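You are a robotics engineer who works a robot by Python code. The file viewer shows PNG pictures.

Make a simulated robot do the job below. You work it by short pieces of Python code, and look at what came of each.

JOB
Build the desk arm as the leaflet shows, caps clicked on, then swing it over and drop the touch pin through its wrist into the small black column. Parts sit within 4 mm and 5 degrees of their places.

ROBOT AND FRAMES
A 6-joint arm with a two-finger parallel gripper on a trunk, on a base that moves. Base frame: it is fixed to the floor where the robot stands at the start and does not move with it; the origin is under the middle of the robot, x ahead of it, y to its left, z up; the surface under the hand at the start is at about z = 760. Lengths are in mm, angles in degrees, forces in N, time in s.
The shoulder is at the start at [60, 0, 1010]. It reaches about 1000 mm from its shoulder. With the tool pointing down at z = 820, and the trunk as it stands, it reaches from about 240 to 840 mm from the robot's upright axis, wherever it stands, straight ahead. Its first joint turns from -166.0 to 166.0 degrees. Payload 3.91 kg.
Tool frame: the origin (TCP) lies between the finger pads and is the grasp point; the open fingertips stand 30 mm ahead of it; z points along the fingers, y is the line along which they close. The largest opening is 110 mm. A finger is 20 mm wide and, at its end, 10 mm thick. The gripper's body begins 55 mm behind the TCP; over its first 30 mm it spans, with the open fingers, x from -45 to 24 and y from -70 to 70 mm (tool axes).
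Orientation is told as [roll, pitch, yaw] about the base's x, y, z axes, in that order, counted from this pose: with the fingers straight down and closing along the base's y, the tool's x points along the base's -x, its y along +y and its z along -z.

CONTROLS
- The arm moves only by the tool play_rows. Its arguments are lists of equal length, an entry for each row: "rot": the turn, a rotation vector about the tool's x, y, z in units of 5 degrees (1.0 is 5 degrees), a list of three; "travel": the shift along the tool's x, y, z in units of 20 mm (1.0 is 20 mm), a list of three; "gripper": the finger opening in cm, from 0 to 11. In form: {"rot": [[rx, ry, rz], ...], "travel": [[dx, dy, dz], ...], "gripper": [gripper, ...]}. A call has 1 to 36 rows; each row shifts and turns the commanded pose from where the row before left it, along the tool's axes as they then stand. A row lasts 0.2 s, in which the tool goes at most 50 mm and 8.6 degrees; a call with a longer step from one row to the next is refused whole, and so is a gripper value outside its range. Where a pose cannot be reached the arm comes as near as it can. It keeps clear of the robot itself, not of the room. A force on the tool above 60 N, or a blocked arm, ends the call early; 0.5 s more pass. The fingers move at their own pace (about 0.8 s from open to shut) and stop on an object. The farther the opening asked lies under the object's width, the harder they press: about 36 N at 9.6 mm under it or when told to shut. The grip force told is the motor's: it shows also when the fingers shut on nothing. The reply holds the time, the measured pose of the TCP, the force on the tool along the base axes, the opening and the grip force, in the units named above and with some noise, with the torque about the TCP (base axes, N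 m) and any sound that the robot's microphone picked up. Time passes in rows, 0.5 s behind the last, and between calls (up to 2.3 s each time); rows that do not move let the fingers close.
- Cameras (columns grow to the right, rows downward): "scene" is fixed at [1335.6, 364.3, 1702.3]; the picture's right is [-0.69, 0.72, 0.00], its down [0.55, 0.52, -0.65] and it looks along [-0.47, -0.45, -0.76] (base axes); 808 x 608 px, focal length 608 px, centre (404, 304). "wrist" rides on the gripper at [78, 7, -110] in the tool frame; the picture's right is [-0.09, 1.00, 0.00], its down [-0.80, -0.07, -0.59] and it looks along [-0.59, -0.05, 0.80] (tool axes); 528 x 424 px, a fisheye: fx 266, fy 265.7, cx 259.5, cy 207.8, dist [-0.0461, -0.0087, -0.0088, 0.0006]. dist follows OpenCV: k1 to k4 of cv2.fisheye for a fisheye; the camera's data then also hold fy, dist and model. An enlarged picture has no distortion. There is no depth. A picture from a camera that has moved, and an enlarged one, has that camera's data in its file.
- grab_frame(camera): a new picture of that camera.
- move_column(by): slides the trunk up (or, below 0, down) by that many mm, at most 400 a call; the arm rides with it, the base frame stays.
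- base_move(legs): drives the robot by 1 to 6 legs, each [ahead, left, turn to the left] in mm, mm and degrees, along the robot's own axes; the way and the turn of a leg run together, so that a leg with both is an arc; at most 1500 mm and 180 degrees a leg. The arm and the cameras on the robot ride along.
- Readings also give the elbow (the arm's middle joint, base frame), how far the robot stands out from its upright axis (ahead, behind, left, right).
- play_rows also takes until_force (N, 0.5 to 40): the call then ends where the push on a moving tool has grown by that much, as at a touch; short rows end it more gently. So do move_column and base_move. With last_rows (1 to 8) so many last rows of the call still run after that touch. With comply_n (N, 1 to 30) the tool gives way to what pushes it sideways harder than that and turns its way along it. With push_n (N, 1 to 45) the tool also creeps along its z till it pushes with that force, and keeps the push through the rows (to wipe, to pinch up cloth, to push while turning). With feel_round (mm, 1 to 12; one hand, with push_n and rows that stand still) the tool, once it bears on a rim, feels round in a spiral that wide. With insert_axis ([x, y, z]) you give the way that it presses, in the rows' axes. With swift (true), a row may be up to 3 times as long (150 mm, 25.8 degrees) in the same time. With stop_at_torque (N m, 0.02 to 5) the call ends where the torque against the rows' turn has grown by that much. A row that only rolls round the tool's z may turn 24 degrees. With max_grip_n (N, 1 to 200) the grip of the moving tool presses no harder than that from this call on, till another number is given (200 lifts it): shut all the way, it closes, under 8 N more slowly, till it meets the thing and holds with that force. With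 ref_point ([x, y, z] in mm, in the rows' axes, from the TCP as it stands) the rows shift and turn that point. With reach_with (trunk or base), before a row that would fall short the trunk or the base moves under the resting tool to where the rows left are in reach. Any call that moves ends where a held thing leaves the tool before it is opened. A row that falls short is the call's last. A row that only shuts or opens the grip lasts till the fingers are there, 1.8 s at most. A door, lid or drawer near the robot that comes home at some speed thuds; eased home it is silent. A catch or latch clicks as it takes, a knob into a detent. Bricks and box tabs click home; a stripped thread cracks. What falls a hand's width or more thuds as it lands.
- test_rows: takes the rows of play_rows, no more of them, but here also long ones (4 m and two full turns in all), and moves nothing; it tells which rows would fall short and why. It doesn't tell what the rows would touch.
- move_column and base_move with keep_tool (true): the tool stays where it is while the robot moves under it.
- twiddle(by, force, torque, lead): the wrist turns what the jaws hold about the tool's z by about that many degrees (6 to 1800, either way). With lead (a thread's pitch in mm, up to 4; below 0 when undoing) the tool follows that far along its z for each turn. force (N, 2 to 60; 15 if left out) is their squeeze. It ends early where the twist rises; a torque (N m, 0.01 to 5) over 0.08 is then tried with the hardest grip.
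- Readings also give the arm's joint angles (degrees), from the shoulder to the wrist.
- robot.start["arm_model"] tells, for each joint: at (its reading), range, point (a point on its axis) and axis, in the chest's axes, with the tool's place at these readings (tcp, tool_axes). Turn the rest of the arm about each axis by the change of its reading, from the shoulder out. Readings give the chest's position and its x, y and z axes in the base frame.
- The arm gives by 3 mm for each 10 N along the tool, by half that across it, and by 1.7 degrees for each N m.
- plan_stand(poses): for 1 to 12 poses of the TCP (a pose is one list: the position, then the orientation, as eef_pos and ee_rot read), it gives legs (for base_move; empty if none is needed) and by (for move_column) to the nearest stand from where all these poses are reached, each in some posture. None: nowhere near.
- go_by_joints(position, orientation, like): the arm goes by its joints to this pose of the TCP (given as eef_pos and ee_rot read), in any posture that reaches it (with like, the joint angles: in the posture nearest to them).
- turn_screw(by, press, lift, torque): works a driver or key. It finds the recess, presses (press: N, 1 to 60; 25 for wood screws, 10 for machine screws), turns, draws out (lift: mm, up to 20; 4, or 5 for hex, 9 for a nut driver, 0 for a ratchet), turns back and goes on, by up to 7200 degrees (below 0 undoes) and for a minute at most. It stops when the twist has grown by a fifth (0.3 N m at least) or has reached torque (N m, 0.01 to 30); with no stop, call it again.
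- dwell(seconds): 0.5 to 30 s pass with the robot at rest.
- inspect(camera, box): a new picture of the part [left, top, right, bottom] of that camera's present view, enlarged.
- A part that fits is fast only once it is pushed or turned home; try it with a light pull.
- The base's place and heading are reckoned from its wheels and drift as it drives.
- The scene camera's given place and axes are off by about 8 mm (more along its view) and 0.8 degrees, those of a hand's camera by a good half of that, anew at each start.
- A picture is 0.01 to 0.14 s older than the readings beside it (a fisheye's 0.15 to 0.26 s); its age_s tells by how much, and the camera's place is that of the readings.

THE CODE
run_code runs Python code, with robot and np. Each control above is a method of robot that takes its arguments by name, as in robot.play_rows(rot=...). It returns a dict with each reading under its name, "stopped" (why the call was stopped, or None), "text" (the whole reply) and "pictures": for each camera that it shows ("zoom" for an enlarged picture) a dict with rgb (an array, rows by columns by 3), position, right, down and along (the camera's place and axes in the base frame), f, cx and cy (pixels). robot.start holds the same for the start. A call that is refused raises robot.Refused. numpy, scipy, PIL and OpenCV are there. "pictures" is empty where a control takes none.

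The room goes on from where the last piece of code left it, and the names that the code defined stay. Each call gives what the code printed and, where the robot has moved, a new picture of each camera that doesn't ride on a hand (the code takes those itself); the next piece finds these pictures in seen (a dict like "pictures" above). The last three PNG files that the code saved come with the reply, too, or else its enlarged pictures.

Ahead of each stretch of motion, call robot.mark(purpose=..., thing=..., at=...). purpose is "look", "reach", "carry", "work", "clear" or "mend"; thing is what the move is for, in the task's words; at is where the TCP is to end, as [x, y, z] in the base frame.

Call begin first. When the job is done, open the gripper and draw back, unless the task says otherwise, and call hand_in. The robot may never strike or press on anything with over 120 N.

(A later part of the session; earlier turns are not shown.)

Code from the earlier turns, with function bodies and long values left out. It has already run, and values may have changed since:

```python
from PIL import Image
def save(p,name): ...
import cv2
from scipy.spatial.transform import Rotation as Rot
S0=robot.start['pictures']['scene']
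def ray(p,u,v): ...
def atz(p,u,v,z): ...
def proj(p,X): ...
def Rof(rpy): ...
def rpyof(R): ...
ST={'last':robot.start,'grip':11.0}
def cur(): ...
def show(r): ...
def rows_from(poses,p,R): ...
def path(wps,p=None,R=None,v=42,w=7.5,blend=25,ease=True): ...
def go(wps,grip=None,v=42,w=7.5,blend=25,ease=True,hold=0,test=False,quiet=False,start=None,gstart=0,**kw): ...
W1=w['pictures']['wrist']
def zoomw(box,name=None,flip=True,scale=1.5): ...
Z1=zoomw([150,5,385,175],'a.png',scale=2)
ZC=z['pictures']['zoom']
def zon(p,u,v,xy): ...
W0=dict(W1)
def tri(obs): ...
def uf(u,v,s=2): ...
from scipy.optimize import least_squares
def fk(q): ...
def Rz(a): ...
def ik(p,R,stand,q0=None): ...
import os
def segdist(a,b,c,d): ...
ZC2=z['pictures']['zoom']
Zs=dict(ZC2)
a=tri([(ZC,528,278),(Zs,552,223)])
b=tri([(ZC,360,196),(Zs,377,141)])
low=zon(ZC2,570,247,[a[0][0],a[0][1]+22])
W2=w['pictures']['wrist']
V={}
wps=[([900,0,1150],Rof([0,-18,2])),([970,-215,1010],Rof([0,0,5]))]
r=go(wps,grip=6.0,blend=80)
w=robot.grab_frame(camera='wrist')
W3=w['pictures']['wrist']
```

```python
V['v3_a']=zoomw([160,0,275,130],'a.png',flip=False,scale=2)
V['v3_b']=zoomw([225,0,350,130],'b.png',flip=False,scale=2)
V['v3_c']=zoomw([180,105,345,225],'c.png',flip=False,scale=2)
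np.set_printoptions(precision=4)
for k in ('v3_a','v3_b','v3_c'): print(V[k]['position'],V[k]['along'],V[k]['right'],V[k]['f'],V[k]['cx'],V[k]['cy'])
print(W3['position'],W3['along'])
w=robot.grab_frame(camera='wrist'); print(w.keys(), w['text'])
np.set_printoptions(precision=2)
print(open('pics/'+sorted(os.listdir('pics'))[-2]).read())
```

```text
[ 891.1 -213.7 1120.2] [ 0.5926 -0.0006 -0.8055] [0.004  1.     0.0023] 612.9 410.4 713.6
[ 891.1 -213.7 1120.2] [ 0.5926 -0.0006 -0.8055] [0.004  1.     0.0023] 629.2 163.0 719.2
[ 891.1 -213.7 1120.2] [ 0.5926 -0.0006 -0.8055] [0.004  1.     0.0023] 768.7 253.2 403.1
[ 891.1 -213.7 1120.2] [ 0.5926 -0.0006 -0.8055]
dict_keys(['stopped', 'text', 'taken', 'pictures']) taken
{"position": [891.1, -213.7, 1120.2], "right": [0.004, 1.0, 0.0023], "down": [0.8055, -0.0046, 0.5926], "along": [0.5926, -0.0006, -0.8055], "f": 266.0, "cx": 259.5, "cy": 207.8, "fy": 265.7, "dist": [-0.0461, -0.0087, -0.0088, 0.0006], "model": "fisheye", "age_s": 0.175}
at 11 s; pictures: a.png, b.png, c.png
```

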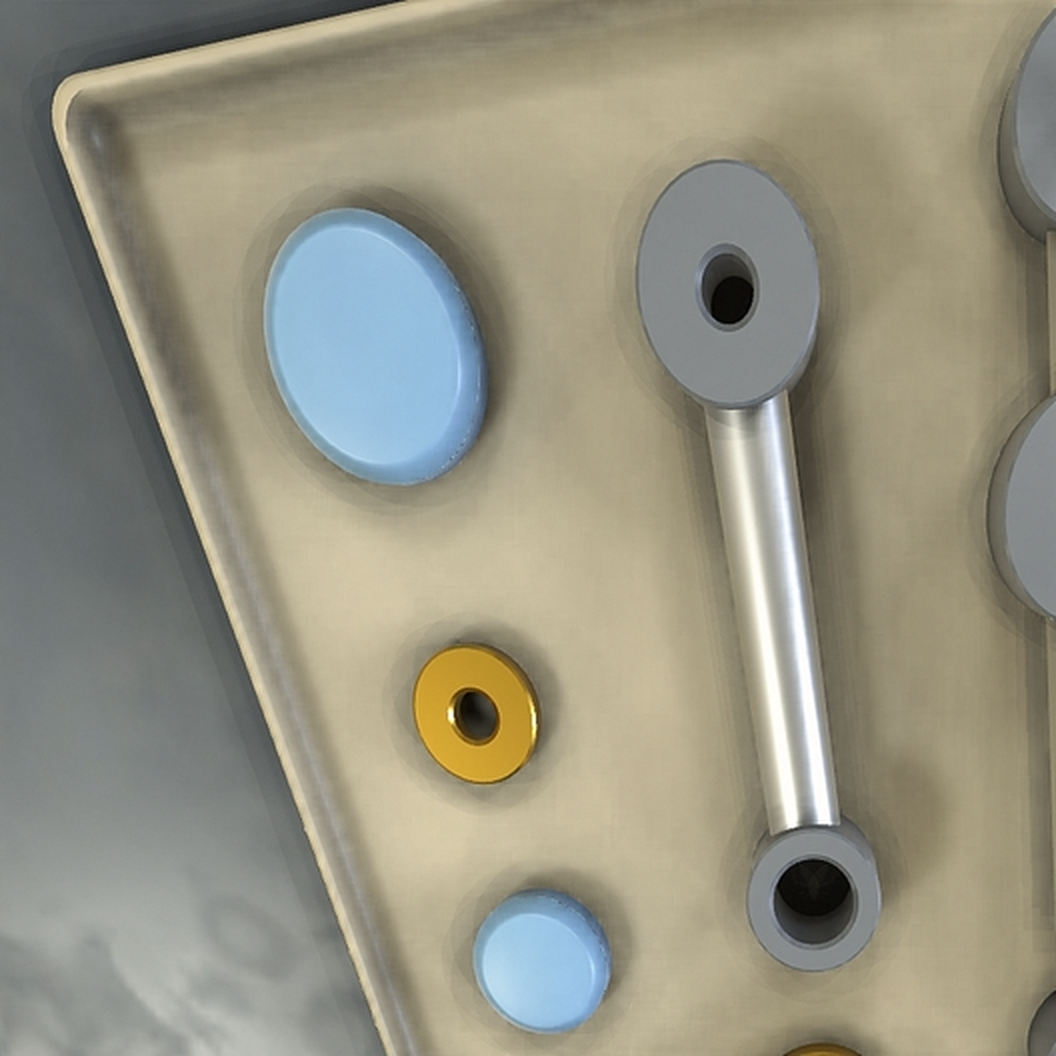

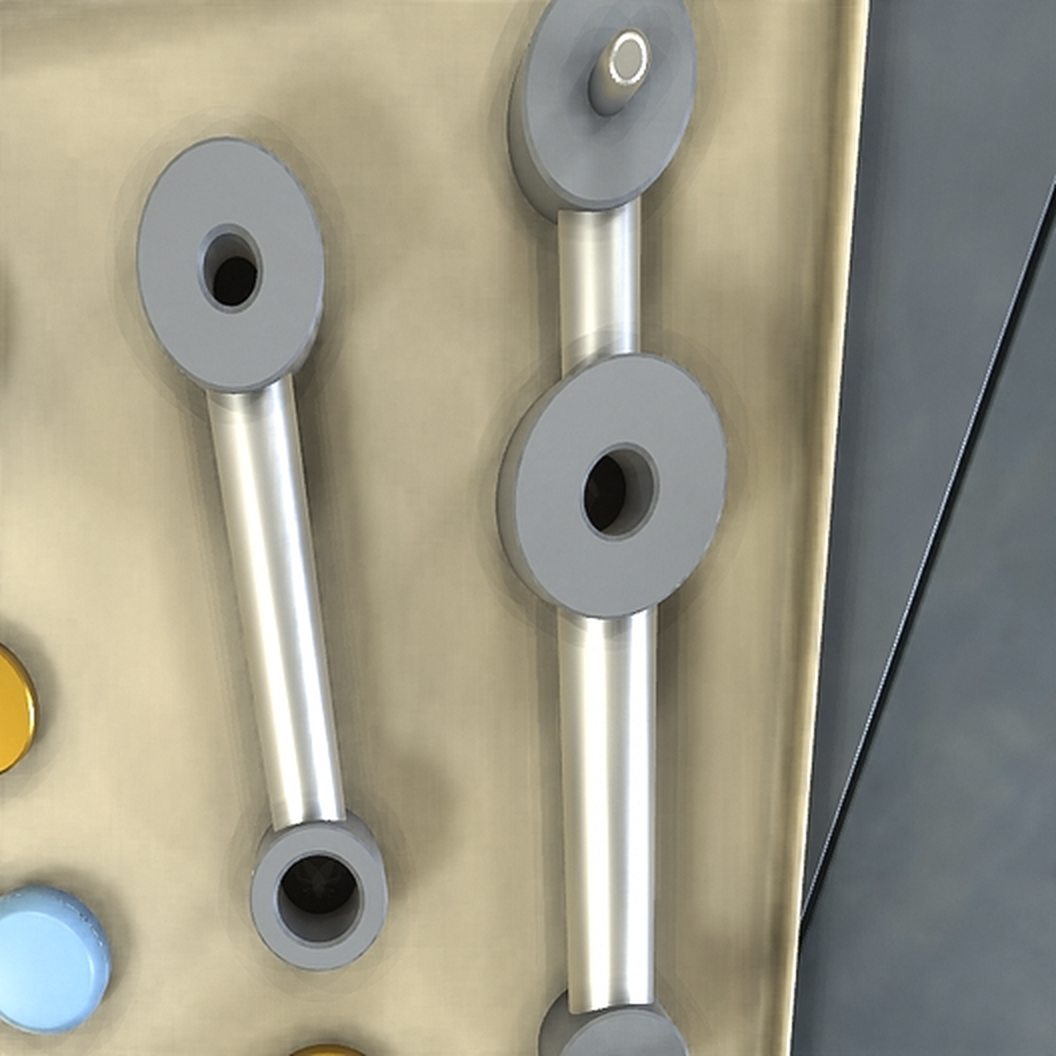

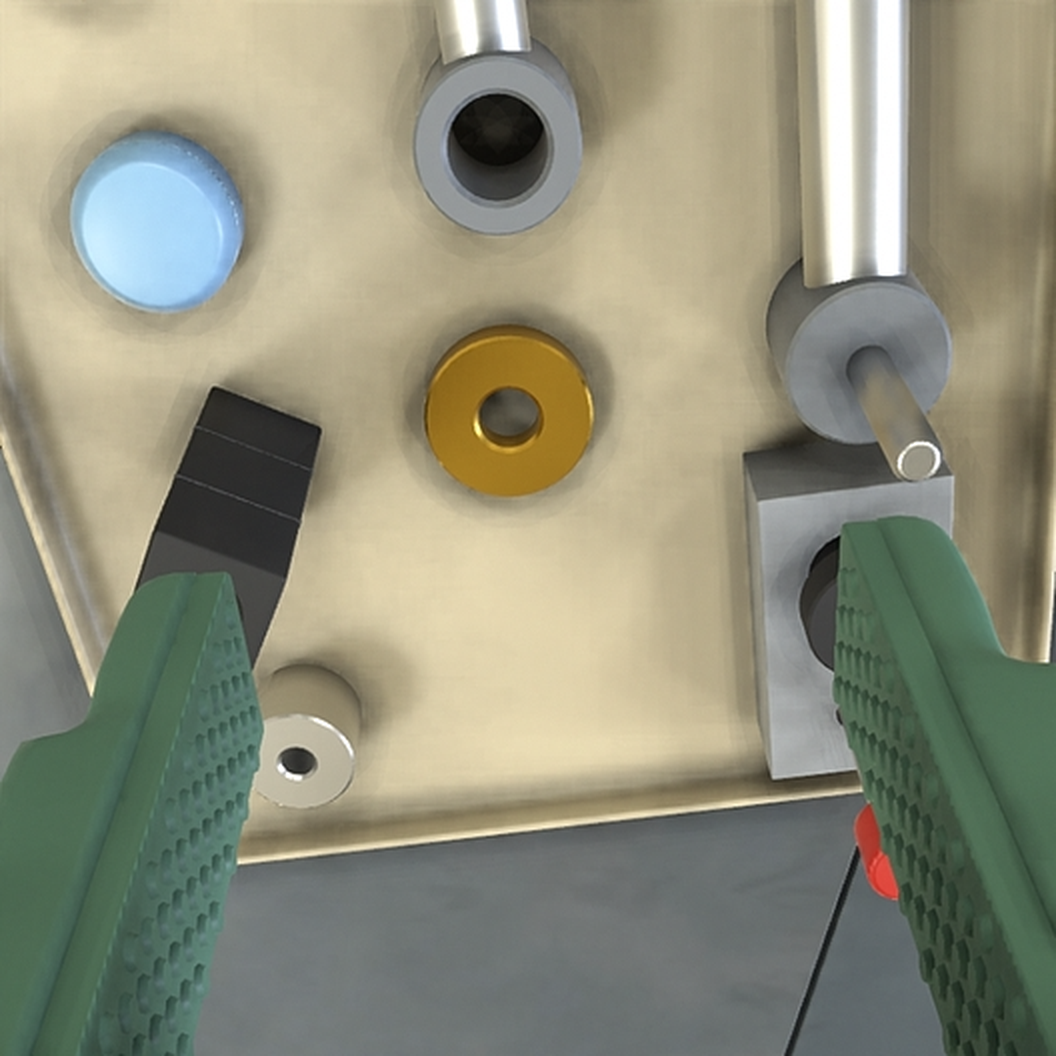

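```python
from scipy.ndimage import map_coordinates, gaussian_filter
def px(u,v,s=2): return ((u+.5)/s-.5,(v+.5)/s-.5)
a=atz(V['v3_c'],*px(214,387),764);b=atz(V['v3_c'],*px(321,428),764)
print(a,b,np.linalg.norm(a-b),np.degrees(np.arctan2(*(b-a)[1::-1]))-90)
for (u1,v1,u2,v2,zz) in ((197,427,311,467,790),(176,477,301,521,816)):
    a=atz(V['v3_c'],*px(u1,v1),zz);b=atz(V['v3_c'],*px(u2,v2),zz)
    print(a,b,np.linalg.norm(a-b),np.degrees(np.arctan2(*(b-a)[1::-1]))-90)
print('bw',atz(V['v3_c'],*px(509,418),773),'wt',atz(V['v3_c'],*px(297,762),789),'epin',atz(V['v3_c'],*px(917,461),844),'sw',atz(V['v3_a'],*px(475,714),773),'fe',atz(V['v3_a'],*px(728,287),795))

CAL={'t':np.zeros(3),'r':np.zeros(3)}
def camR(p): return np.stack([p['right'],p['down'],p['along']],1)
def cal(p,t=None,r=None):
    t=CAL['t'] if t is None else t; r=CAL['r'] if r is None else r
    R=camR(p); U,_,Vt=np.linalg.svd(R); R=U@Vt
    q=dict(p); q['position']=np.array(p['position'])+R@t; R2=R@Rot.from_rotvec(r,degrees=True).as_matrix()
    q['right'],q['down'],q['along']=R2.T; return q
def rect(p,c,half,res=0.1):
    n=int(2*half/res)+1; g=(np.arange(n)-(n-1)/2)*res
    X,Y=np.meshgrid(g,g,indexing='ij')   # rows = +x, cols = +y
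    uv=proj(p,np.stack([X.ravel()+c[0],Y.ravel()+c[1],np.full(X.size,c[2])],1))
    m=cv2.remap(p['rgb'],uv[:,0].reshape(n,n).astype(np.float32),uv[:,1].reshape(n,n).astype(np.float32),cv2.INTER_CUBIC,borderMode=cv2.BORDER_REPLICATE)
    return m
def fitc(p,c,r0,search=3,dr=0.8,arc=None,res=0.1):
    """circle on the level plane z=c[2]; arc=(a0,a1) deg in base frame. returns centre, r, rms, picture"""
    half=r0+search+dr+3; m=rect(p,c,half,res); n=m.shape[0]; o=(n-1)/2
    f=gaussian_filter(np.log(m.astype(float)+25),(1.5,1.5,0)); gx,gy=np.gradient(f,axis=(0,1))
    an=np.radians(np.arange(0,360,4.)) if arc is None else np.radians(np.concatenate([np.arange(a,b,3.) for a,b in np.atleast_2d(arc)]))
    cs,sn=np.cos(an),np.sin(an)
    def g(x,y):
        xi=np.clip(np.rint(x/res+o).astype(int),0,n-1);yi=np.clip(np.rint(y/res+o).astype(int),0,n-1)
        return xi,yi
    best=(-1,)
    ds=np.arange(-search,search+.01,0.2)
    DX,DY=np.meshgrid(ds,ds,indexing='ij')
    for r in np.arange(r0-dr,r0+dr+.01,0.2):
        xi,yi=g(DX[...,None]+r*cs,DY[...,None]+r*sn)
        s=np.sqrt(np.linalg.norm(gx[xi,yi]*cs[:,None]+gy[xi,yi]*sn[:,None],axis=-1)).mean(-1)
        k=np.unravel_index(s.argmax(),s.shape)
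        if s[k]>best[0]: best=(s[k],DX[k],DY[k],r)
    x=np.array(best[1:])
    for it in range(2):
        t=np.arange(-0.6,0.61,0.05); rr=x[2]+t[:,None]
        co=[(x[0]+rr*cs)/res+o,(x[1]+rr*sn)/res+o]
        s=np.linalg.norm(np.stack([map_coordinates(gx[...,k],co,order=1)*cs+map_coordinates(gy[...,k],co,order=1)*sn for k in range(3)],-1),axis=-1)
        k=s.argmax(0); ok=(k>0)&(k<len(t)-1); re=x[2]+t[k]
        P=np.stack([x[0]+re*cs,x[1]+re*sn],1)[ok]
        if len(P)<8: break
        sol=least_squares(lambda v:np.r_[np.hypot(P[:,0]-v[0],P[:,1]-v[1])-v[2],(v[2]-r0)*(30 if dr==0 else 0)],x,loss='cauchy',f_scale=0.1); x=sol.x
    rms=np.median(np.abs(sol.fun)) if len(P)>=8 else 9
    im=cv2.resize(m,(340,340),interpolation=cv2.INTER_AREA if n>340 else cv2.INTER_CUBIC); sc=340/n
    for a in an[::2]: cv2.circle(im,(int(((x[1]+x[2]*np.sin(a))/res+o+.5)*sc),int(((x[0]+x[2]*np.cos(a))/res+o+.5)*sc)),1,(255,0,0),-1)
    return np.array([c[0]+x[0],c[1]+x[1],c[2]]),x[2],rms,im
def montage(ims,name='m.png',cols=4):
    while len(ims)%cols and len(ims)>cols: ims=ims+[np.zeros_like(ims[0])]
    Image.fromarray(np.vstack([np.hstack(ims[i:i+cols]) for i in range(0,len(ims),cols)])).save(name)
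OBS=[]  # (stop,viewkey,name,u,v)
def meas(key,name,c,r0,store=True,ims=None,**kw):
    p=cal(V[key]); X,r,rms,im=fitc(p,np.array(c,float),r0,**kw)
    cv2.putText(im,key+' '+name,(4,16),0,0.5,(255,255,0),1)
    if ims is not None: ims.append(im)
    if store:
        OBS[:]=[o for o in OBS if not(o[0]==key and o[1]==name)]
        OBS.append((key,name,*proj(p,X),r/np.linalg.norm(X-p['position'])))
    print('%-9s %-8s'%(key,name),X,'r %.2f'%r,'res %.2f'%rms); return X,r
ims=[]
for key,name,uv,zz,r0 in [('v3_a','fe',(728,287),795,18),('v3_a','sw',(475,714),773,14),('v3_a','wr',(814,902),795,18),('v3_b','hub',(620,490),795,22),('v3_c','bw',(509,418),773,20),('v3_c','wr',(497,145),795,18),('v3_c','epin',(917,461),844,4.5),('v3_b','stub',(628,58),808,4)]:
    meas(key,name,atz(V[key],*px(*uv),zz),r0,ims=ims,dr=2 if r0>10 else 1,search=1.5,store=False)
montage(ims)
```

```text
[1028.01 -283.58  764.  ] [1038.45 -258.76  764.  ] 26.935115323698597 -22.80536369558837
[1027.32 -283.41  790.  ] [1037.07 -258.47  790.  ] 26.7778218101314 -21.373212494383665
[1027.7  -283.74  816.  ] [1038.02 -258.1   816.  ] 27.647408279703086 -21.921412285923978
bw [1032.46 -213.    773.  ] wt [1119.92 -268.83  789.  ] epin [1012.56 -135.04  844.  ] sw [ 928.04 -298.28  773.  ] fe [ 853.41 -231.06  795.  ]
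v3_a      fe       [ 853.72 -231.24  795.  ] r 17.98 res 0.05
v3_a      sw       [ 928.53 -298.5   773.  ] r 15.00 res 0.10
v3_a      wr       [ 967.03 -215.35  795.  ] r 16.96 res 0.04
v3_b      hub      [ 888.   -152.19  795.  ] r 21.63 res 0.08
v3_c      bw       [1032.5  -213.16  773.  ] r 19.91 res 0.05
v3_c      wr       [ 967.12 -215.24  795.  ] r 16.95 res 0.05
v3_c      epin     [1012.55 -134.72  844.  ] r 4.09 res 0.06
v3_b      stub     [ 828.91 -161.34  808.  ] r 3.11 res 0.05
at 11 s; pictures: m.png
```

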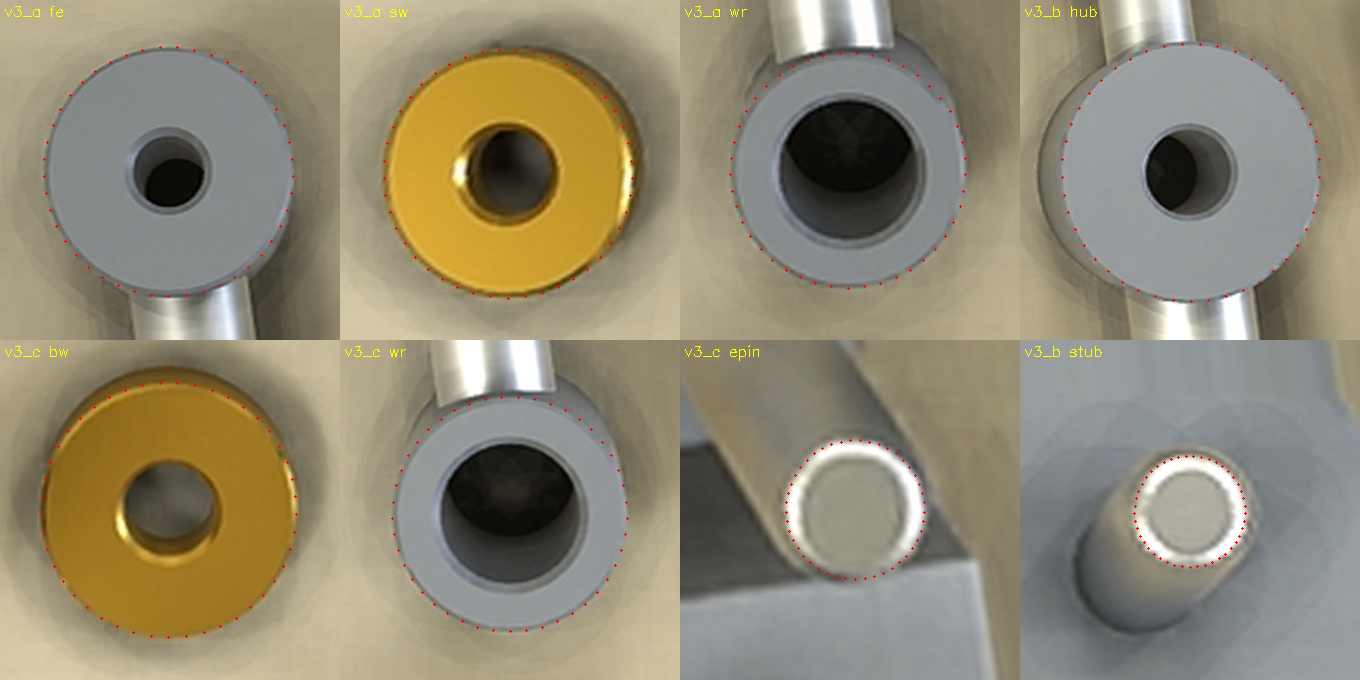

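```python
POSE={'v3':ST['last']}
robot.mark(purpose='reach',thing='small black column',at=[1045,-276,905])
r=go([([1045,-276,905],Rof([0,0,-22]))],grip=5.5)
POSE['v4']=r
w=robot.grab_frame(camera='wrist'); W4=w['pictures']['wrist']; save(W4,'a.png')
def zoomat(X,half,key=None,name=None,scale=2):
    """enlarge round a base-frame point; half = half size in mm"""
    W=robot.grab_frame(camera='wrist')['pictures']['wrist'] if ST.get('Wt')!=ST['last']['time_s'] else ST['W']
    ST['W']=W;ST['Wt']=ST['last']['time_s']
    Wc=cal(W); u,v=proj(Wc,X); h=max(half/np.linalg.norm(np.array(X)-Wc['position'])*266,20)
    box=[max(0,u-h),max(0,v-h),min(527,u+h),min(423,v+h)]
    if box[2]-box[0]<8 or box[3]-box[1]<8: print('out of view',key,u,v); return None
    p=zoomw(box,name,flip=False,scale=scale)
    if key: V[key]=p
    return p
zoomat([1045,-276,835],45,'v4_col','b.png')
zoomat([1032,-213,773],35,'v4_bw');zoomat([967,-215,795],35,'v4_wr');zoomat([1012,-135,844],25,'v4_epin');zoomat([1120,-269,789],35,'v4_wt');zoomat([928,-298,773],35,'v4_sw');zoomat([990,-286,778],35,'v4_scap')
zoomat([1080,-128,820],60,'v4_pin','c.png')
```

```text
t 12.0 pos [1044.7, -275.0, 903.8] rot [-0.3, 0.1, -21.9] F [-0.5, -0.4, -0.1] T [0.0, 0.02, 0.0] gap 55.0 gf 0.0 stop None
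    joint angles: [24.6, 70.3, 0.0, 39.0, -0.3, 70.7, -2.3]
    joints allow a turn about the tool's z of: [170.0, -170.0]
at 12 s; pictures: scene, a.png, b.png, c.png
```

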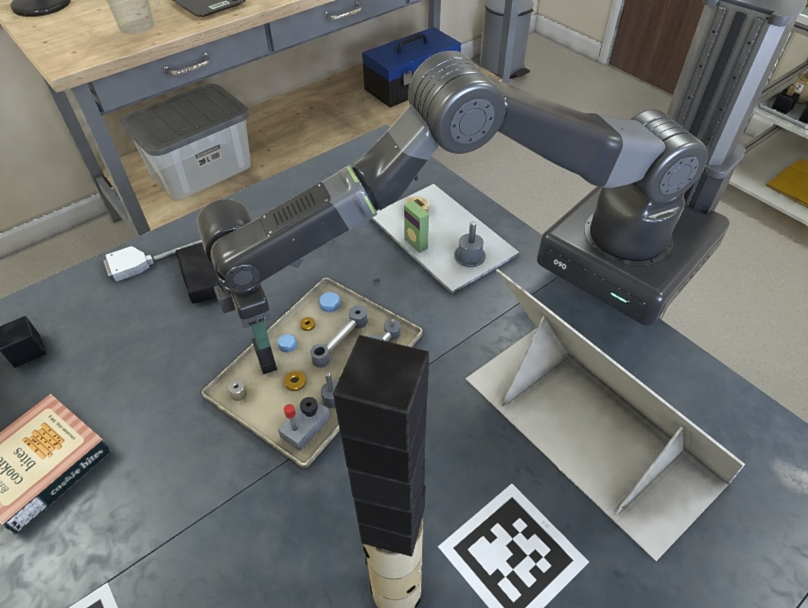

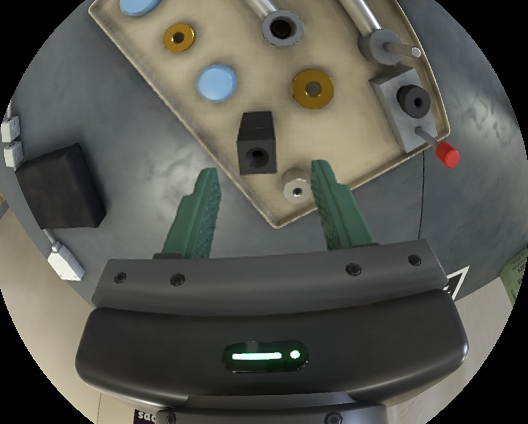

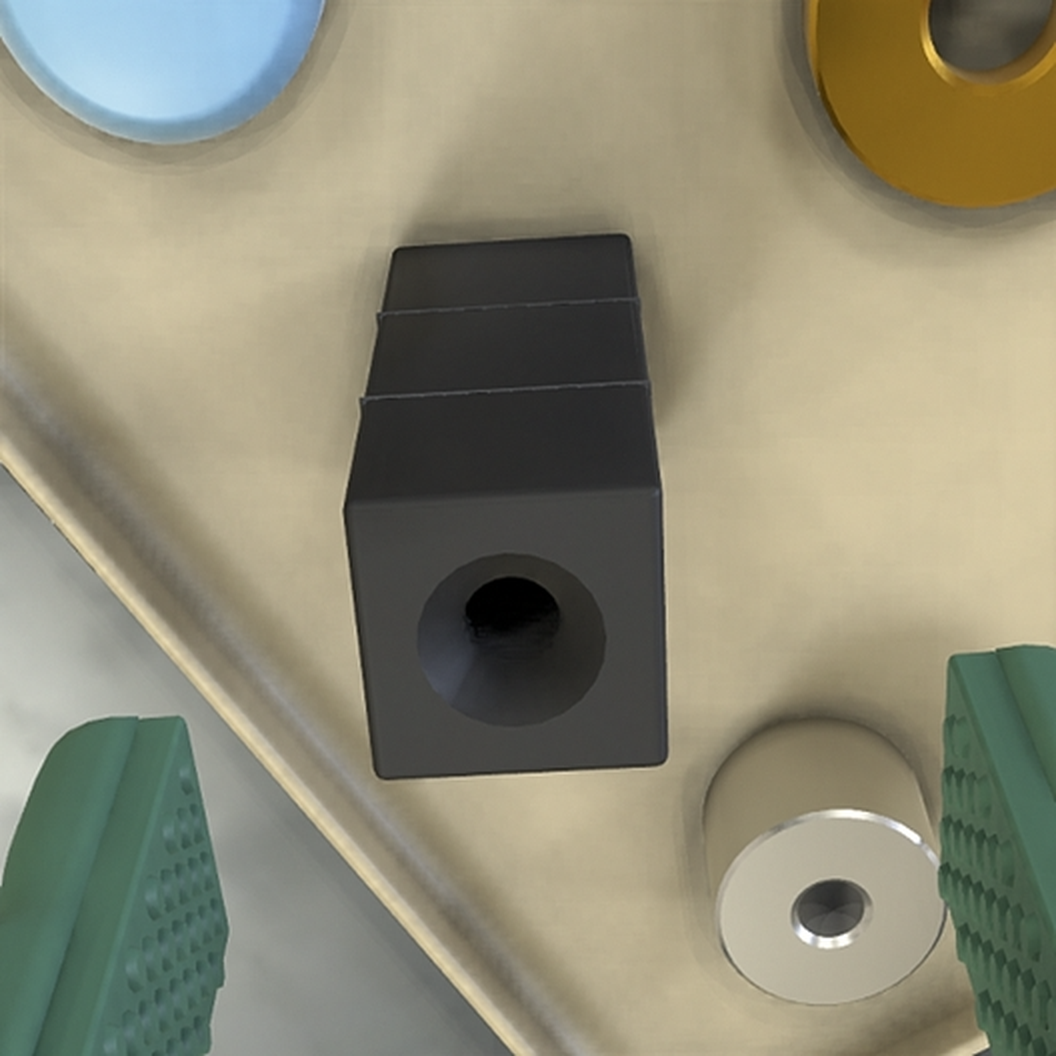

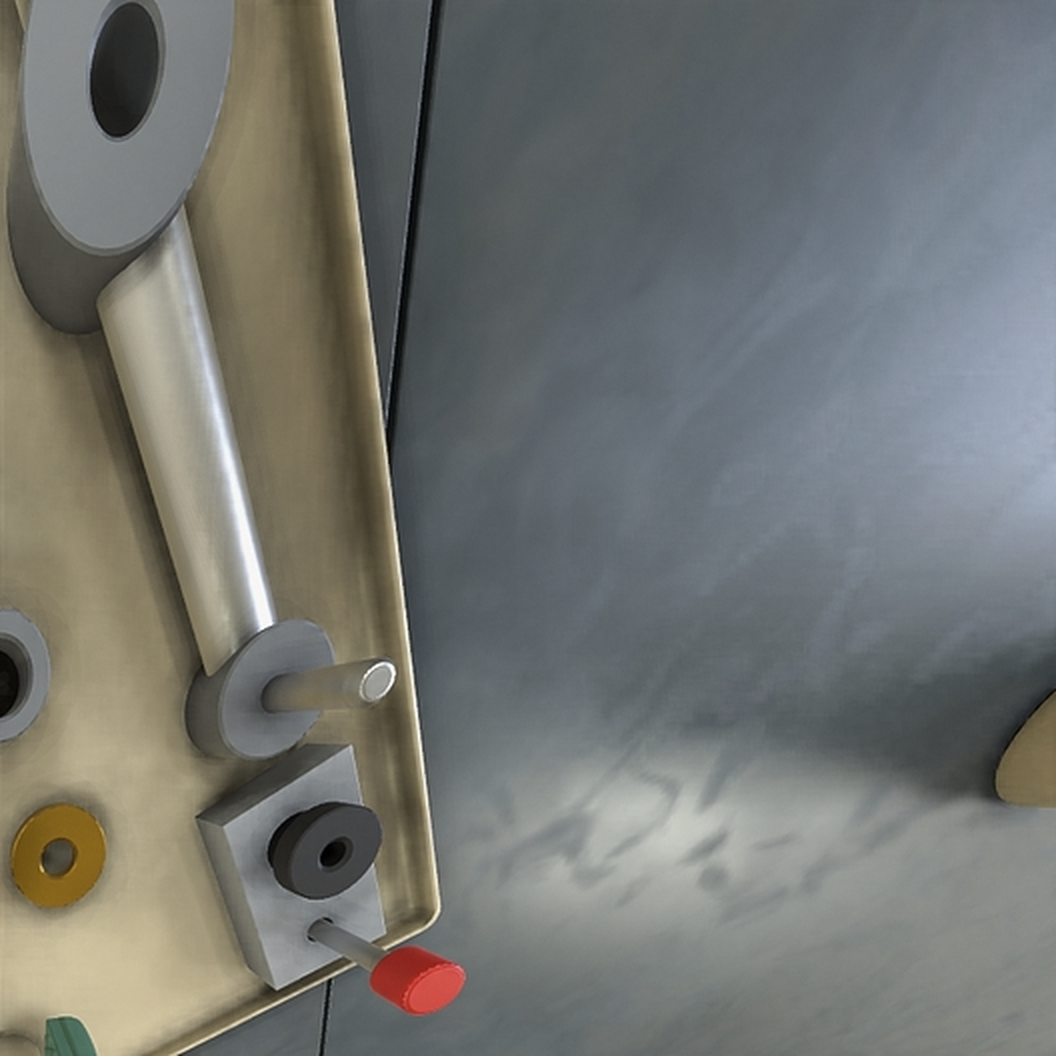

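```python
for r_,w_ in ((robot.start,W0),(POSE['v3'],W3),(POSE['v4'],W4)):
    R=Rof(r_['ee_rot']); print(R.T@(w_['position']-np.array(r_['eef_pos'])), np.round((R.T@camR(w_)).T.ravel(),4).tolist())
ims=[]
F0=dict(bw=([1032.5,-213.2,773],7.6),wr=([967.1,-215.3,795],11.4),sw=([928.5,-298.5,773],6.3),wt=([1119.9,-268.8,789],5),epin=([1012.5,-134.7,844],3.2),hub=([888,-152.2,795],7.8),fe=([853.7,-231.2,795],6.3))
for key,name in [('v3_c','bw'),('v3_c','wr'),('v3_a','sw'),('v3_c','wt'),('v3_c','epin'),('v3_b','hub'),('v3_a','fe')]:
    meas(key,name,*F0[name],ims=ims,dr=0.4,search=1.5)
for key,name in [('v4_bw','bw'),('v4_wr','wr'),('v4_sw','sw'),('v4_wt','wt'),('v4_epin','epin'),('v4_pin','hub')]:
    meas(key,name,*F0[name],ims=ims,dr=0.4,search=4)
montage(ims)
```

```text
[  78.71    7.19 -110.93] [-0.0883, 0.9961, 0.0012, -0.8025, -0.0705, -0.5923, -0.59, -0.0533, 0.8057]
[  76.93    6.69 -110.19] [-0.0894, 0.996, -0.0006, -0.8022, -0.0724, -0.5927, -0.5904, -0.0526, 0.8054]
[  78.77    5.87 -111.59] [-0.0863, 0.9963, -0.0013, -0.8019, -0.0703, -0.5935, -0.5914, -0.0502, 0.8048]
v3_c      bw       [1032.38 -213.01  773.  ] r 7.27 res 0.06
v3_c      wr       [ 967.83 -214.94  795.  ] r 10.80 res 0.11
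v3_a      sw       [ 928.59 -298.72  773.  ] r 6.24 res 0.03
v3_c      wt       [1119.47 -268.62  789.  ] r 4.18 res 0.06
v3_c      epin     [1012.56 -135.25  844.  ] r 3.63 res 0.04
v3_b      hub      [ 887.91 -152.61  795.  ] r 7.12 res 0.01
v3_a      fe       [ 852.89 -231.13  795.  ] r 5.76 res 0.10
v4_bw     bw       [1034.76 -215.96  773.  ] r 7.27 res 0.01
v4_wr     wr       [ 969.72 -217.23  795.  ] r 10.75 res 0.09
v4_sw     sw       [ 930.6  -300.87  773.  ] r 6.28 res 0.01
v4_wt     wt       [1121.25 -271.66  789.  ] r 4.40 res 0.07
v4_epin   epin     [1014.8  -136.89  844.  ] r 3.69 res 0.10
v4_pin    hub      [ 890.34 -154.91  795.  ] r 7.12 res 0.01
at 12 s; pictures: m.png
```

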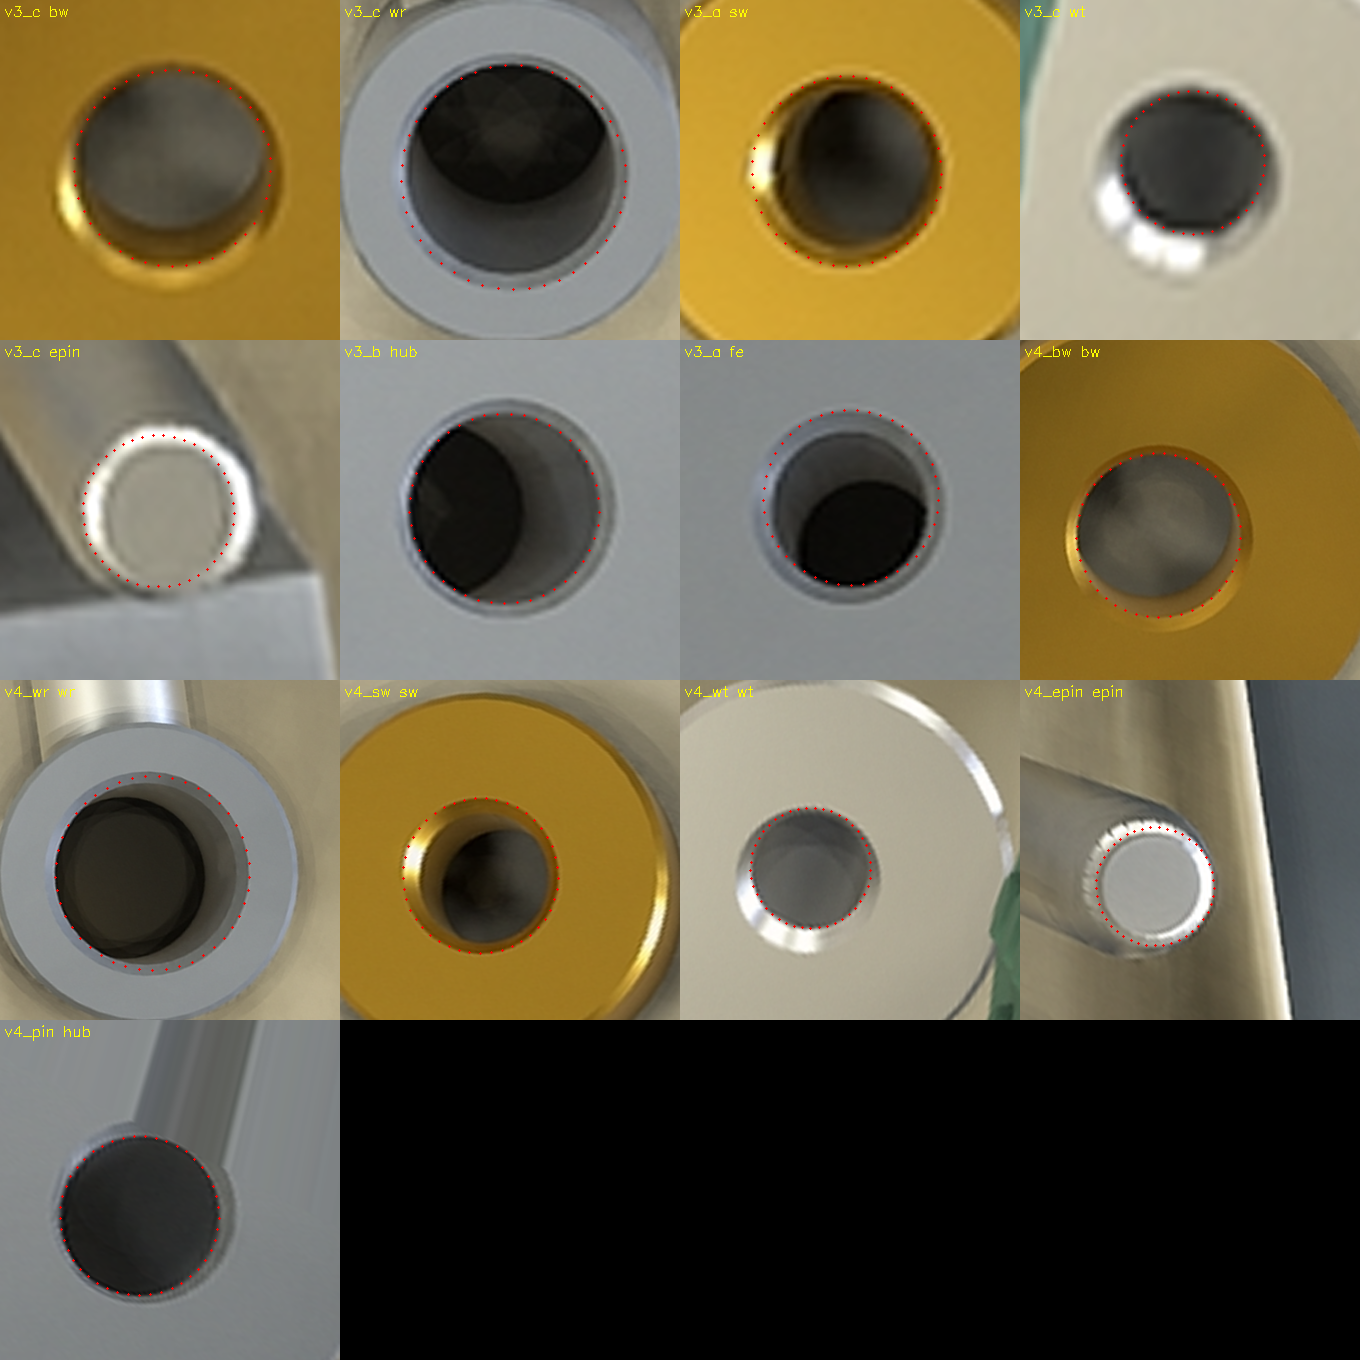

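```python
OBS.clear(); ims=[]
F0=dict(bw=([1032.5,-213.2,773],19.8),wr=([967.1,-215.3,795],16.9),sw=([928.5,-298.5,773],14.9),wt=([1119.9,-268.8,789],14),epin=([1012.5,-134.7,844],4.1),hub=([888,-152.2,795],21.7),ehub=([1012.5,-134.7,795],18),scap=([988,-286,778],15))
for key,name in [('v3_c','bw'),('v3_c','wr'),('v3_a','sw'),('v3_c','wt'),('v3_c','epin'),('v3_b','hub'),('v3_c','ehub')]:
    meas(key,name,*F0[name],ims=ims,dr=0.4 if name not in('wt','ehub') else 1.2,search=1.5)
for key,name in [('v4_bw','bw'),('v4_wr','wr'),('v4_sw','sw'),('v4_col','wt'),('v4_epin','epin'),('v4_pin','hub'),('v4_epin','ehub')]:
    meas(key,name,np.array(F0[name][0])+[2.2,-2.4,0],F0[name][1],ims=ims,dr=0.4 if name not in('wt','ehub') else 1.2,search=1.5)
montage(ims)
```

```text
v3_c      bw       [1032.49 -213.16  773.  ] r 19.91 res 0.05
v3_c      wr       [ 967.11 -215.23  795.  ] r 16.94 res 0.04
v3_a      sw       [ 928.49 -298.51  773.  ] r 15.01 res 0.11
v3_c      wt       [1119.68 -268.54  789.  ] r 14.85 res 0.10
v3_c      epin     [1012.57 -134.71  844.  ] r 4.10 res 0.06
v3_b      hub      [ 887.97 -152.19  795.  ] r 21.64 res 0.10
v3_c      ehub     [1011.88 -135.19  795.  ] r 18.01 res 0.05
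v4_bw     bw       [1034.85 -215.97  773.  ] r 19.83 res 0.00
v4_wr     wr       [ 969.58 -217.58  795.  ] r 16.48 res 0.06
v4_sw     sw       [ 930.73 -300.66  773.  ] r 14.89 res 0.04
v4_col    wt       [1121.54 -271.64  789.  ] r 14.82 res 0.07
v4_epin   epin     [1014.65 -137.32  844.  ] r 4.01 res 0.05
v4_pin    hub      [ 890.12 -154.78  795.  ] r 22.12 res 0.04
v4_epin   ehub     [1014.32 -138.02  795.  ] r 18.00 res 0.04
at 12 s; pictures: m.png
```

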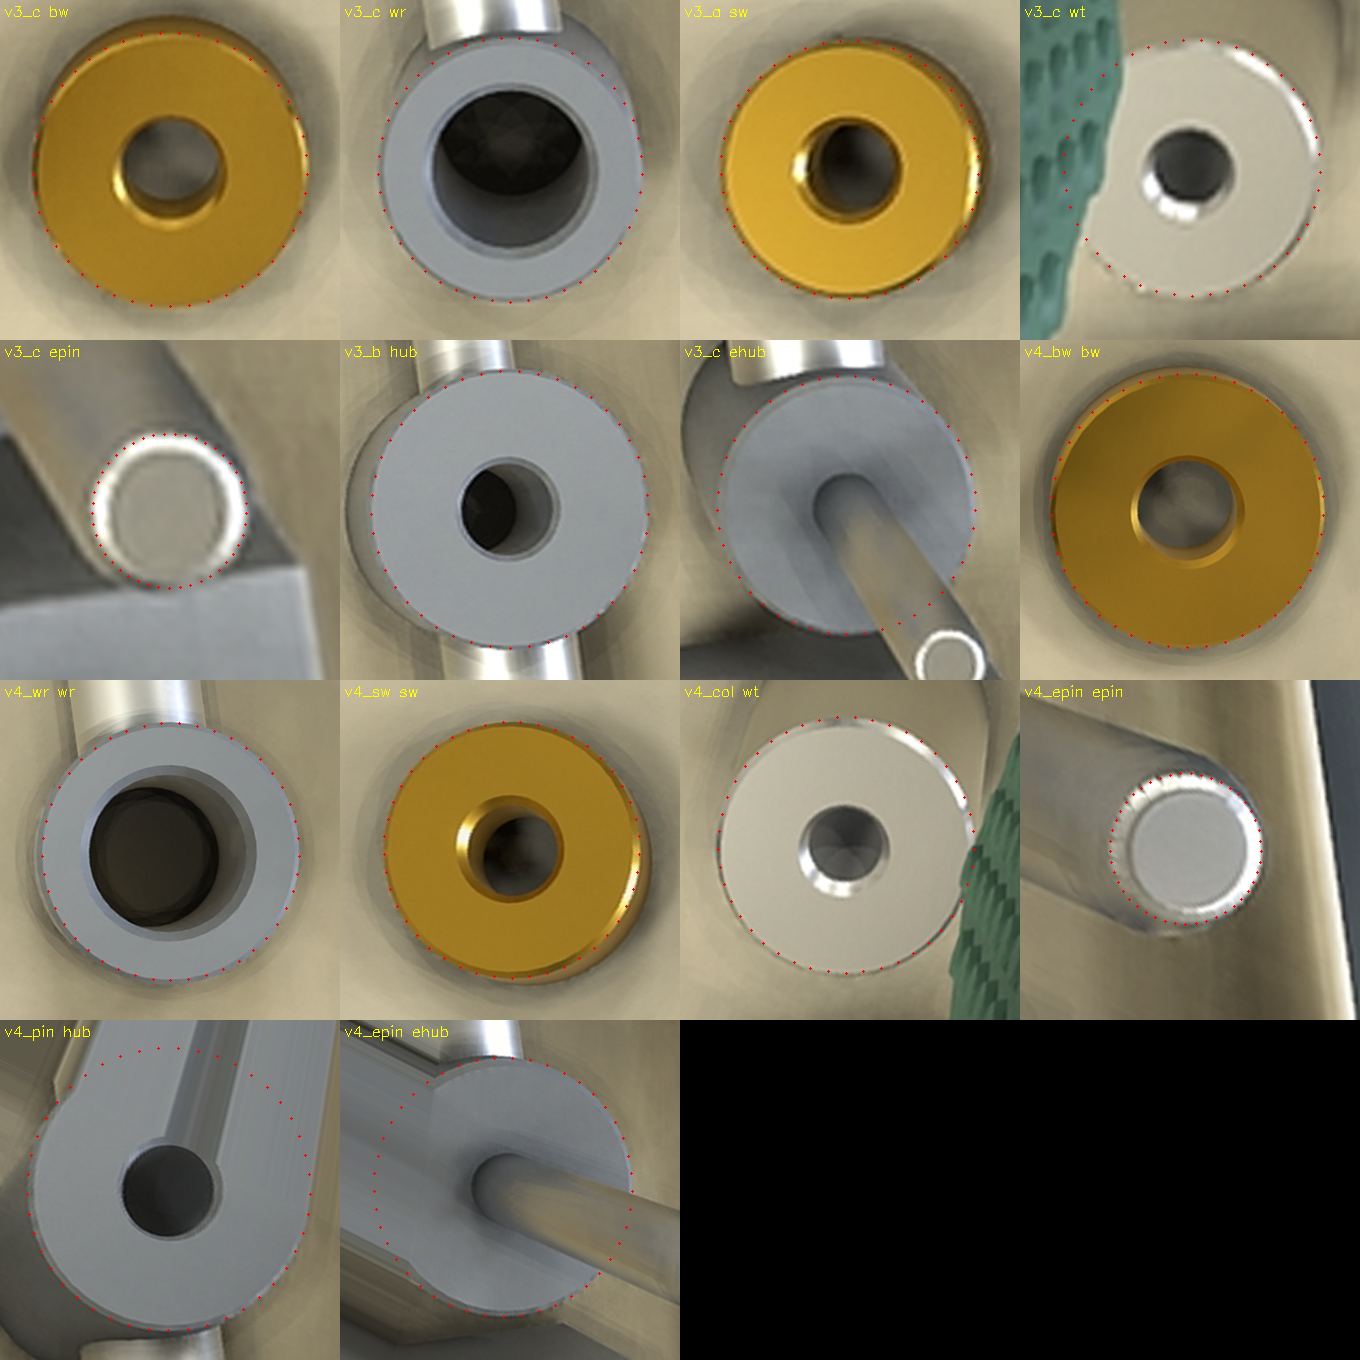

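```python
V['v4_fl']=zoomw([190,160,232,202],'a.png',flip=False,scale=2)
V['v4_fr']=zoomw([298,152,340,194],'b.png',flip=False,scale=2)
```

```text
at 12 s; pictures: a.png, b.png
```

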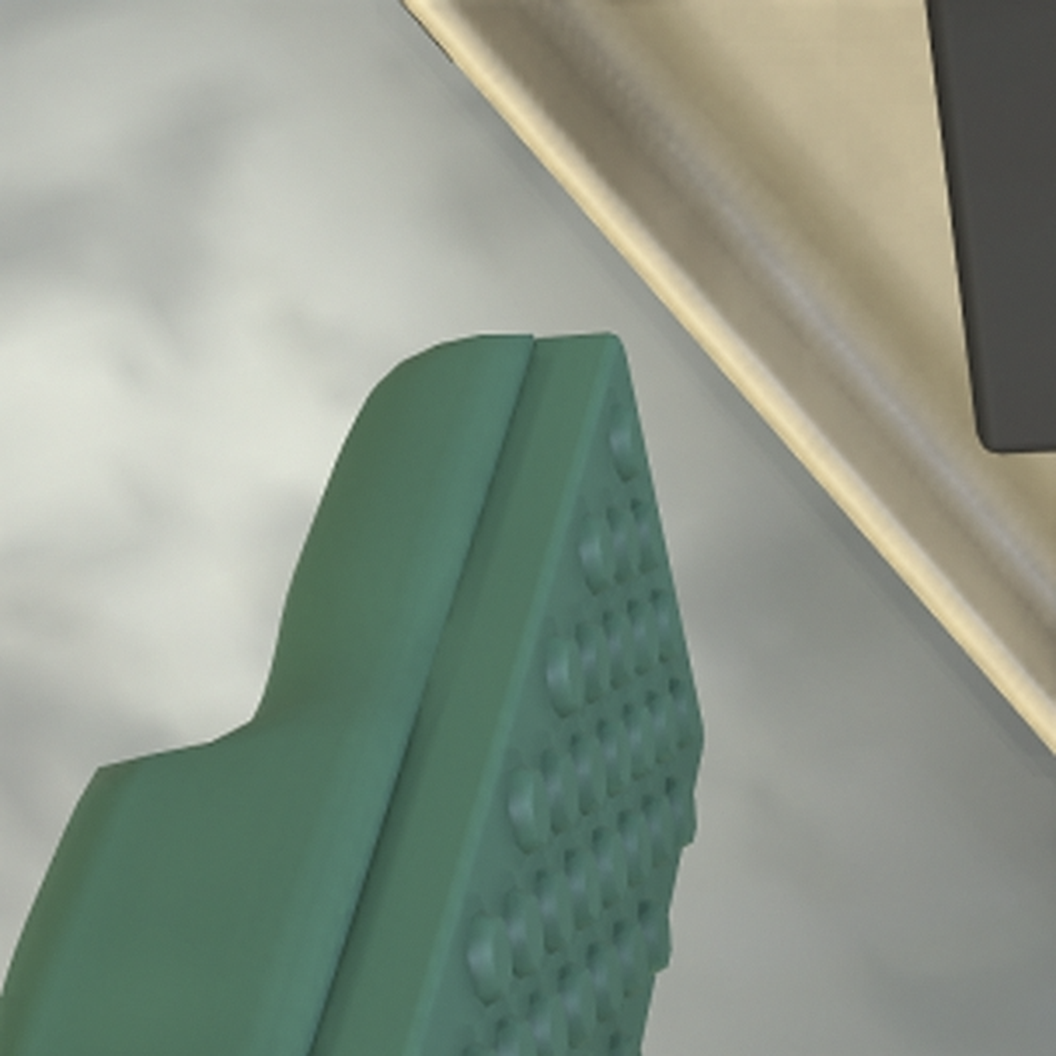

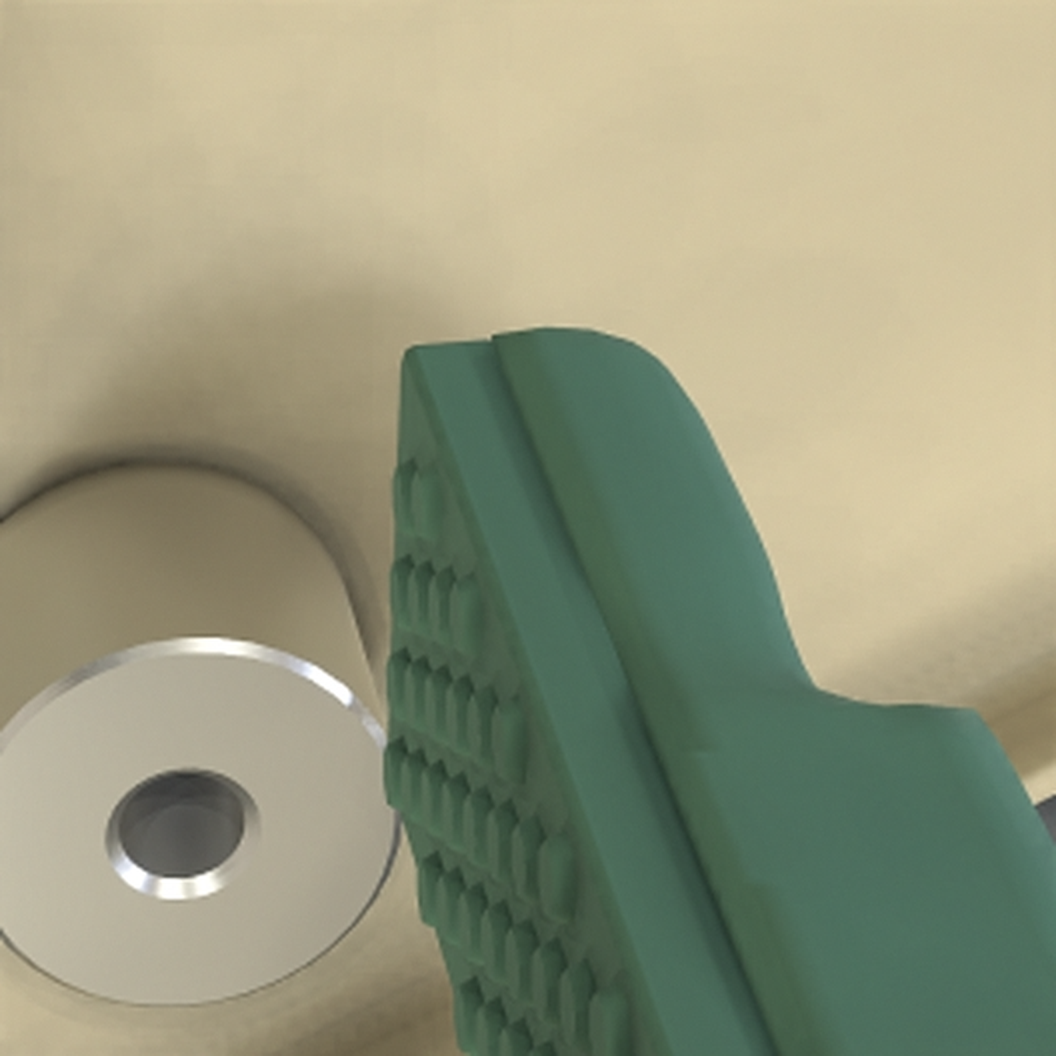

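```python
ta=np.radians(36.35);tb=np.radians(5.05)
MM=np.array([[-np.sin(tb),np.cos(tb),0],[-np.cos(ta)*np.cos(tb),-np.cos(ta)*np.sin(tb),-np.sin(ta)],[-np.sin(ta)*np.cos(tb),-np.sin(ta)*np.sin(tb),np.cos(ta)]]).T
mm=np.array([78.0,6.8,-110.4])
def toolpose(p):
    R=camR(p);U,_,Vt=np.linalg.svd(R);R=U@Vt@MM.T; return np.array(p['position'])-R@mm,R
for k in (W0,W1,W2,W3,W4):
    a,b=toolpose(k);print(a,rpyof(b))
V['z1']=Z1
FOB=[('v4_fl',px(622,332),1,-1,55.0),('v4_fl',px(705,745),-1,-1,55.0),('v4_fr',px(403,346),1,1,55.0),('v3_c',px(231,573),1,-1,60.1),('v3_c',px(842,523),1,1,60.1),('z1',uf(276,166),1,1,110.05),('z1',uf(858,122),1,-1,110.05)]
FEAT={k:np.array(v[0],float) for k,v in F0.items()}
SAME=[]   # (a,b): same x,y
STOPC={}
def stopof(key): return key.split('_')[0]
def ba(verbose=True,sp=0.35,sr=0.06):
    cnt={}
    for o in OBS: cnt.setdefault(o[1],set()).add(stopof(o[0]))
    names=[n for n in cnt if len(cnt[n])>=2]
    obs=[o for o in OBS if o[1] in names]
    stops=sorted({stopof(o[0]) for o in obs})
    x0=np.r_[CAL['t'],CAL['r'],9.5,30,0.4,np.concatenate([FEAT[n] for n in names]),np.zeros(6*len(stops))]
    def un(x): return x[:3],x[3:6],x[6:9],dict(zip(names,x[9:9+3*len(names)].reshape(-1,3))),dict(zip(stops,x[9+3*len(names):].reshape(-1,6)))
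    def f(x):
        t,r,fp,F,S=un(x); res=[]
        dR=Rot.from_rotvec(r,degrees=True).as_matrix()
        SR={s:Rot.from_rotvec(S[s][3:],degrees=True).as_matrix() for s in stops}
        for key,n,u,v,_ in obs:
            p=V[key];s=stopof(key);R=camR(p);o=p['position']+R@t+S[s][:3];R=SR[s]@R@dR
            d=R@np.array([(u-p['cx'])/p['f'],(v-p['cy'])/p['f'],1]);d/=np.linalg.norm(d)
            e=np.cross(F[n]-o,d);res+=list(e/0.2)
        for key,(u,v),sx,sy,g in FOB:
            p=V[key];o=mm+MM@t;d=MM@dR@np.array([(u-p['cx'])/p['f'],(v-p['cy'])/p['f'],1]);d/=np.linalg.norm(d)
            res+=list(np.cross(np.array([sx*fp[0],sy*(g/2+fp[2]),fp[1]])-o,d)/(0.15 if p['f']>1200 else 0.35))
        for a,b in SAME:
            if a in F and b in F: res+=list((F[a]-F[b])[:2]/0.3)
        res+=list(t/4)+list(r/0.45)+[(fp[0]-9.7)/0.7,(fp[1]-29.7)/0.7,(fp[2]-0.4)/0.5]
        for s in stops: res+=list(S[s][:3]/sp)+list(S[s][3:]/sr)
        return np.array(res)
    sol=least_squares(f,x0,loss='soft_l1',f_scale=2); t,r,fp,F,S=un(sol.x)
    sd=np.sqrt(np.diag(np.linalg.inv(sol.jac.T@sol.jac)))
    CAL['t'],CAL['r']=t,r; FEAT.update(F); STOPC.update(S)
    if verbose:
        print('cam dt(tool)',MM@t,'dr',r,'sd',sd[:6],'finger',fp,'cost',round(sol.cost,1))
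        for i,n in enumerate(names):
            rs=[o[4]*np.linalg.norm(F[n]-cal(V[o[0]])['position']) for o in obs if o[1]==n]
            es=[np.linalg.norm(sol.fun[3*j:3*j+3])*0.2 for j,o in enumerate(obs) if o[1]==n]
            print('  %-6s'%n,F[n],'sd',sd[9+3*i:12+3*i],'r %.2f'%np.mean(rs),'err',np.array(es))
        print('  fing err',np.linalg.norm(sol.fun[3*len(obs):3*len(obs)+3*len(FOB)].reshape(-1,3),axis=1))
        for s in stops: print('  ',s,S[s])
SAME.append(('epin','ehub'))
ba()
```

```text
[ 446.43  228.04 1069.19] [ 0.03 -0.07 -0.02]
[ 489.12  205.66 1161.  ] [ -0.35 -41.79   0.14]
[ 849.27  286.41 1235.6 ] [ -0.17 -42.02   0.37]
[ 969.38 -213.67 1009.79] [ 0.13 -0.    4.82]
[1043.86 -275.37  905.07] [ -0.23   0.04 -21.8 ]
cam dt(tool) [ 1.25 -2.71  2.03] dr [ 0.01 -0.13 -0.09] sd [0.7  0.69 1.75 0.2  0.24 0.15] finger [ 9.7  29.63  0.41] cost 26.0
  bw     [1033.74 -217.63  765.26] sd [1.31 0.82 3.17] r 20.26 err [0.01 0.01]
  wr     [ 966.99 -219.48  789.06] sd [0.96 0.65 2.44] r 16.96 err [0.09 0.09]
  sw     [ 927.7  -303.72  767.86] sd [0.91 0.78 2.38] r 15.12 err [0.01 0.01]
  wt     [1128.22 -275.59  772.96] sd [ 8.36  1.86 12.51] r 15.61 err [0.19 0.19]
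  epin   [1012.51 -138.36  839.85] sd [1.12 0.82 2.17] r 4.09 err [0.09 0.1 ]
  hub    [ 886.88 -156.13  790.79] sd [1.04 0.79 2.23] r 22.06 err [0.12 0.12]
  ehub   [1012.49 -138.42  788.6 ] sd [1.15 0.87 2.46] r 18.29 err [0.13 0.1 ]
  fing err [0.73 0.1  0.69 0.83 0.24 2.28 9.4 ]
   v3 [ 0.02 -0.29  0.08 -0.04  0.01 -0.05]
   v4 [-0.02  0.29 -0.08  0.02 -0.01  0.04]
at 12 s; pictures: none, as the robot has not moved
```

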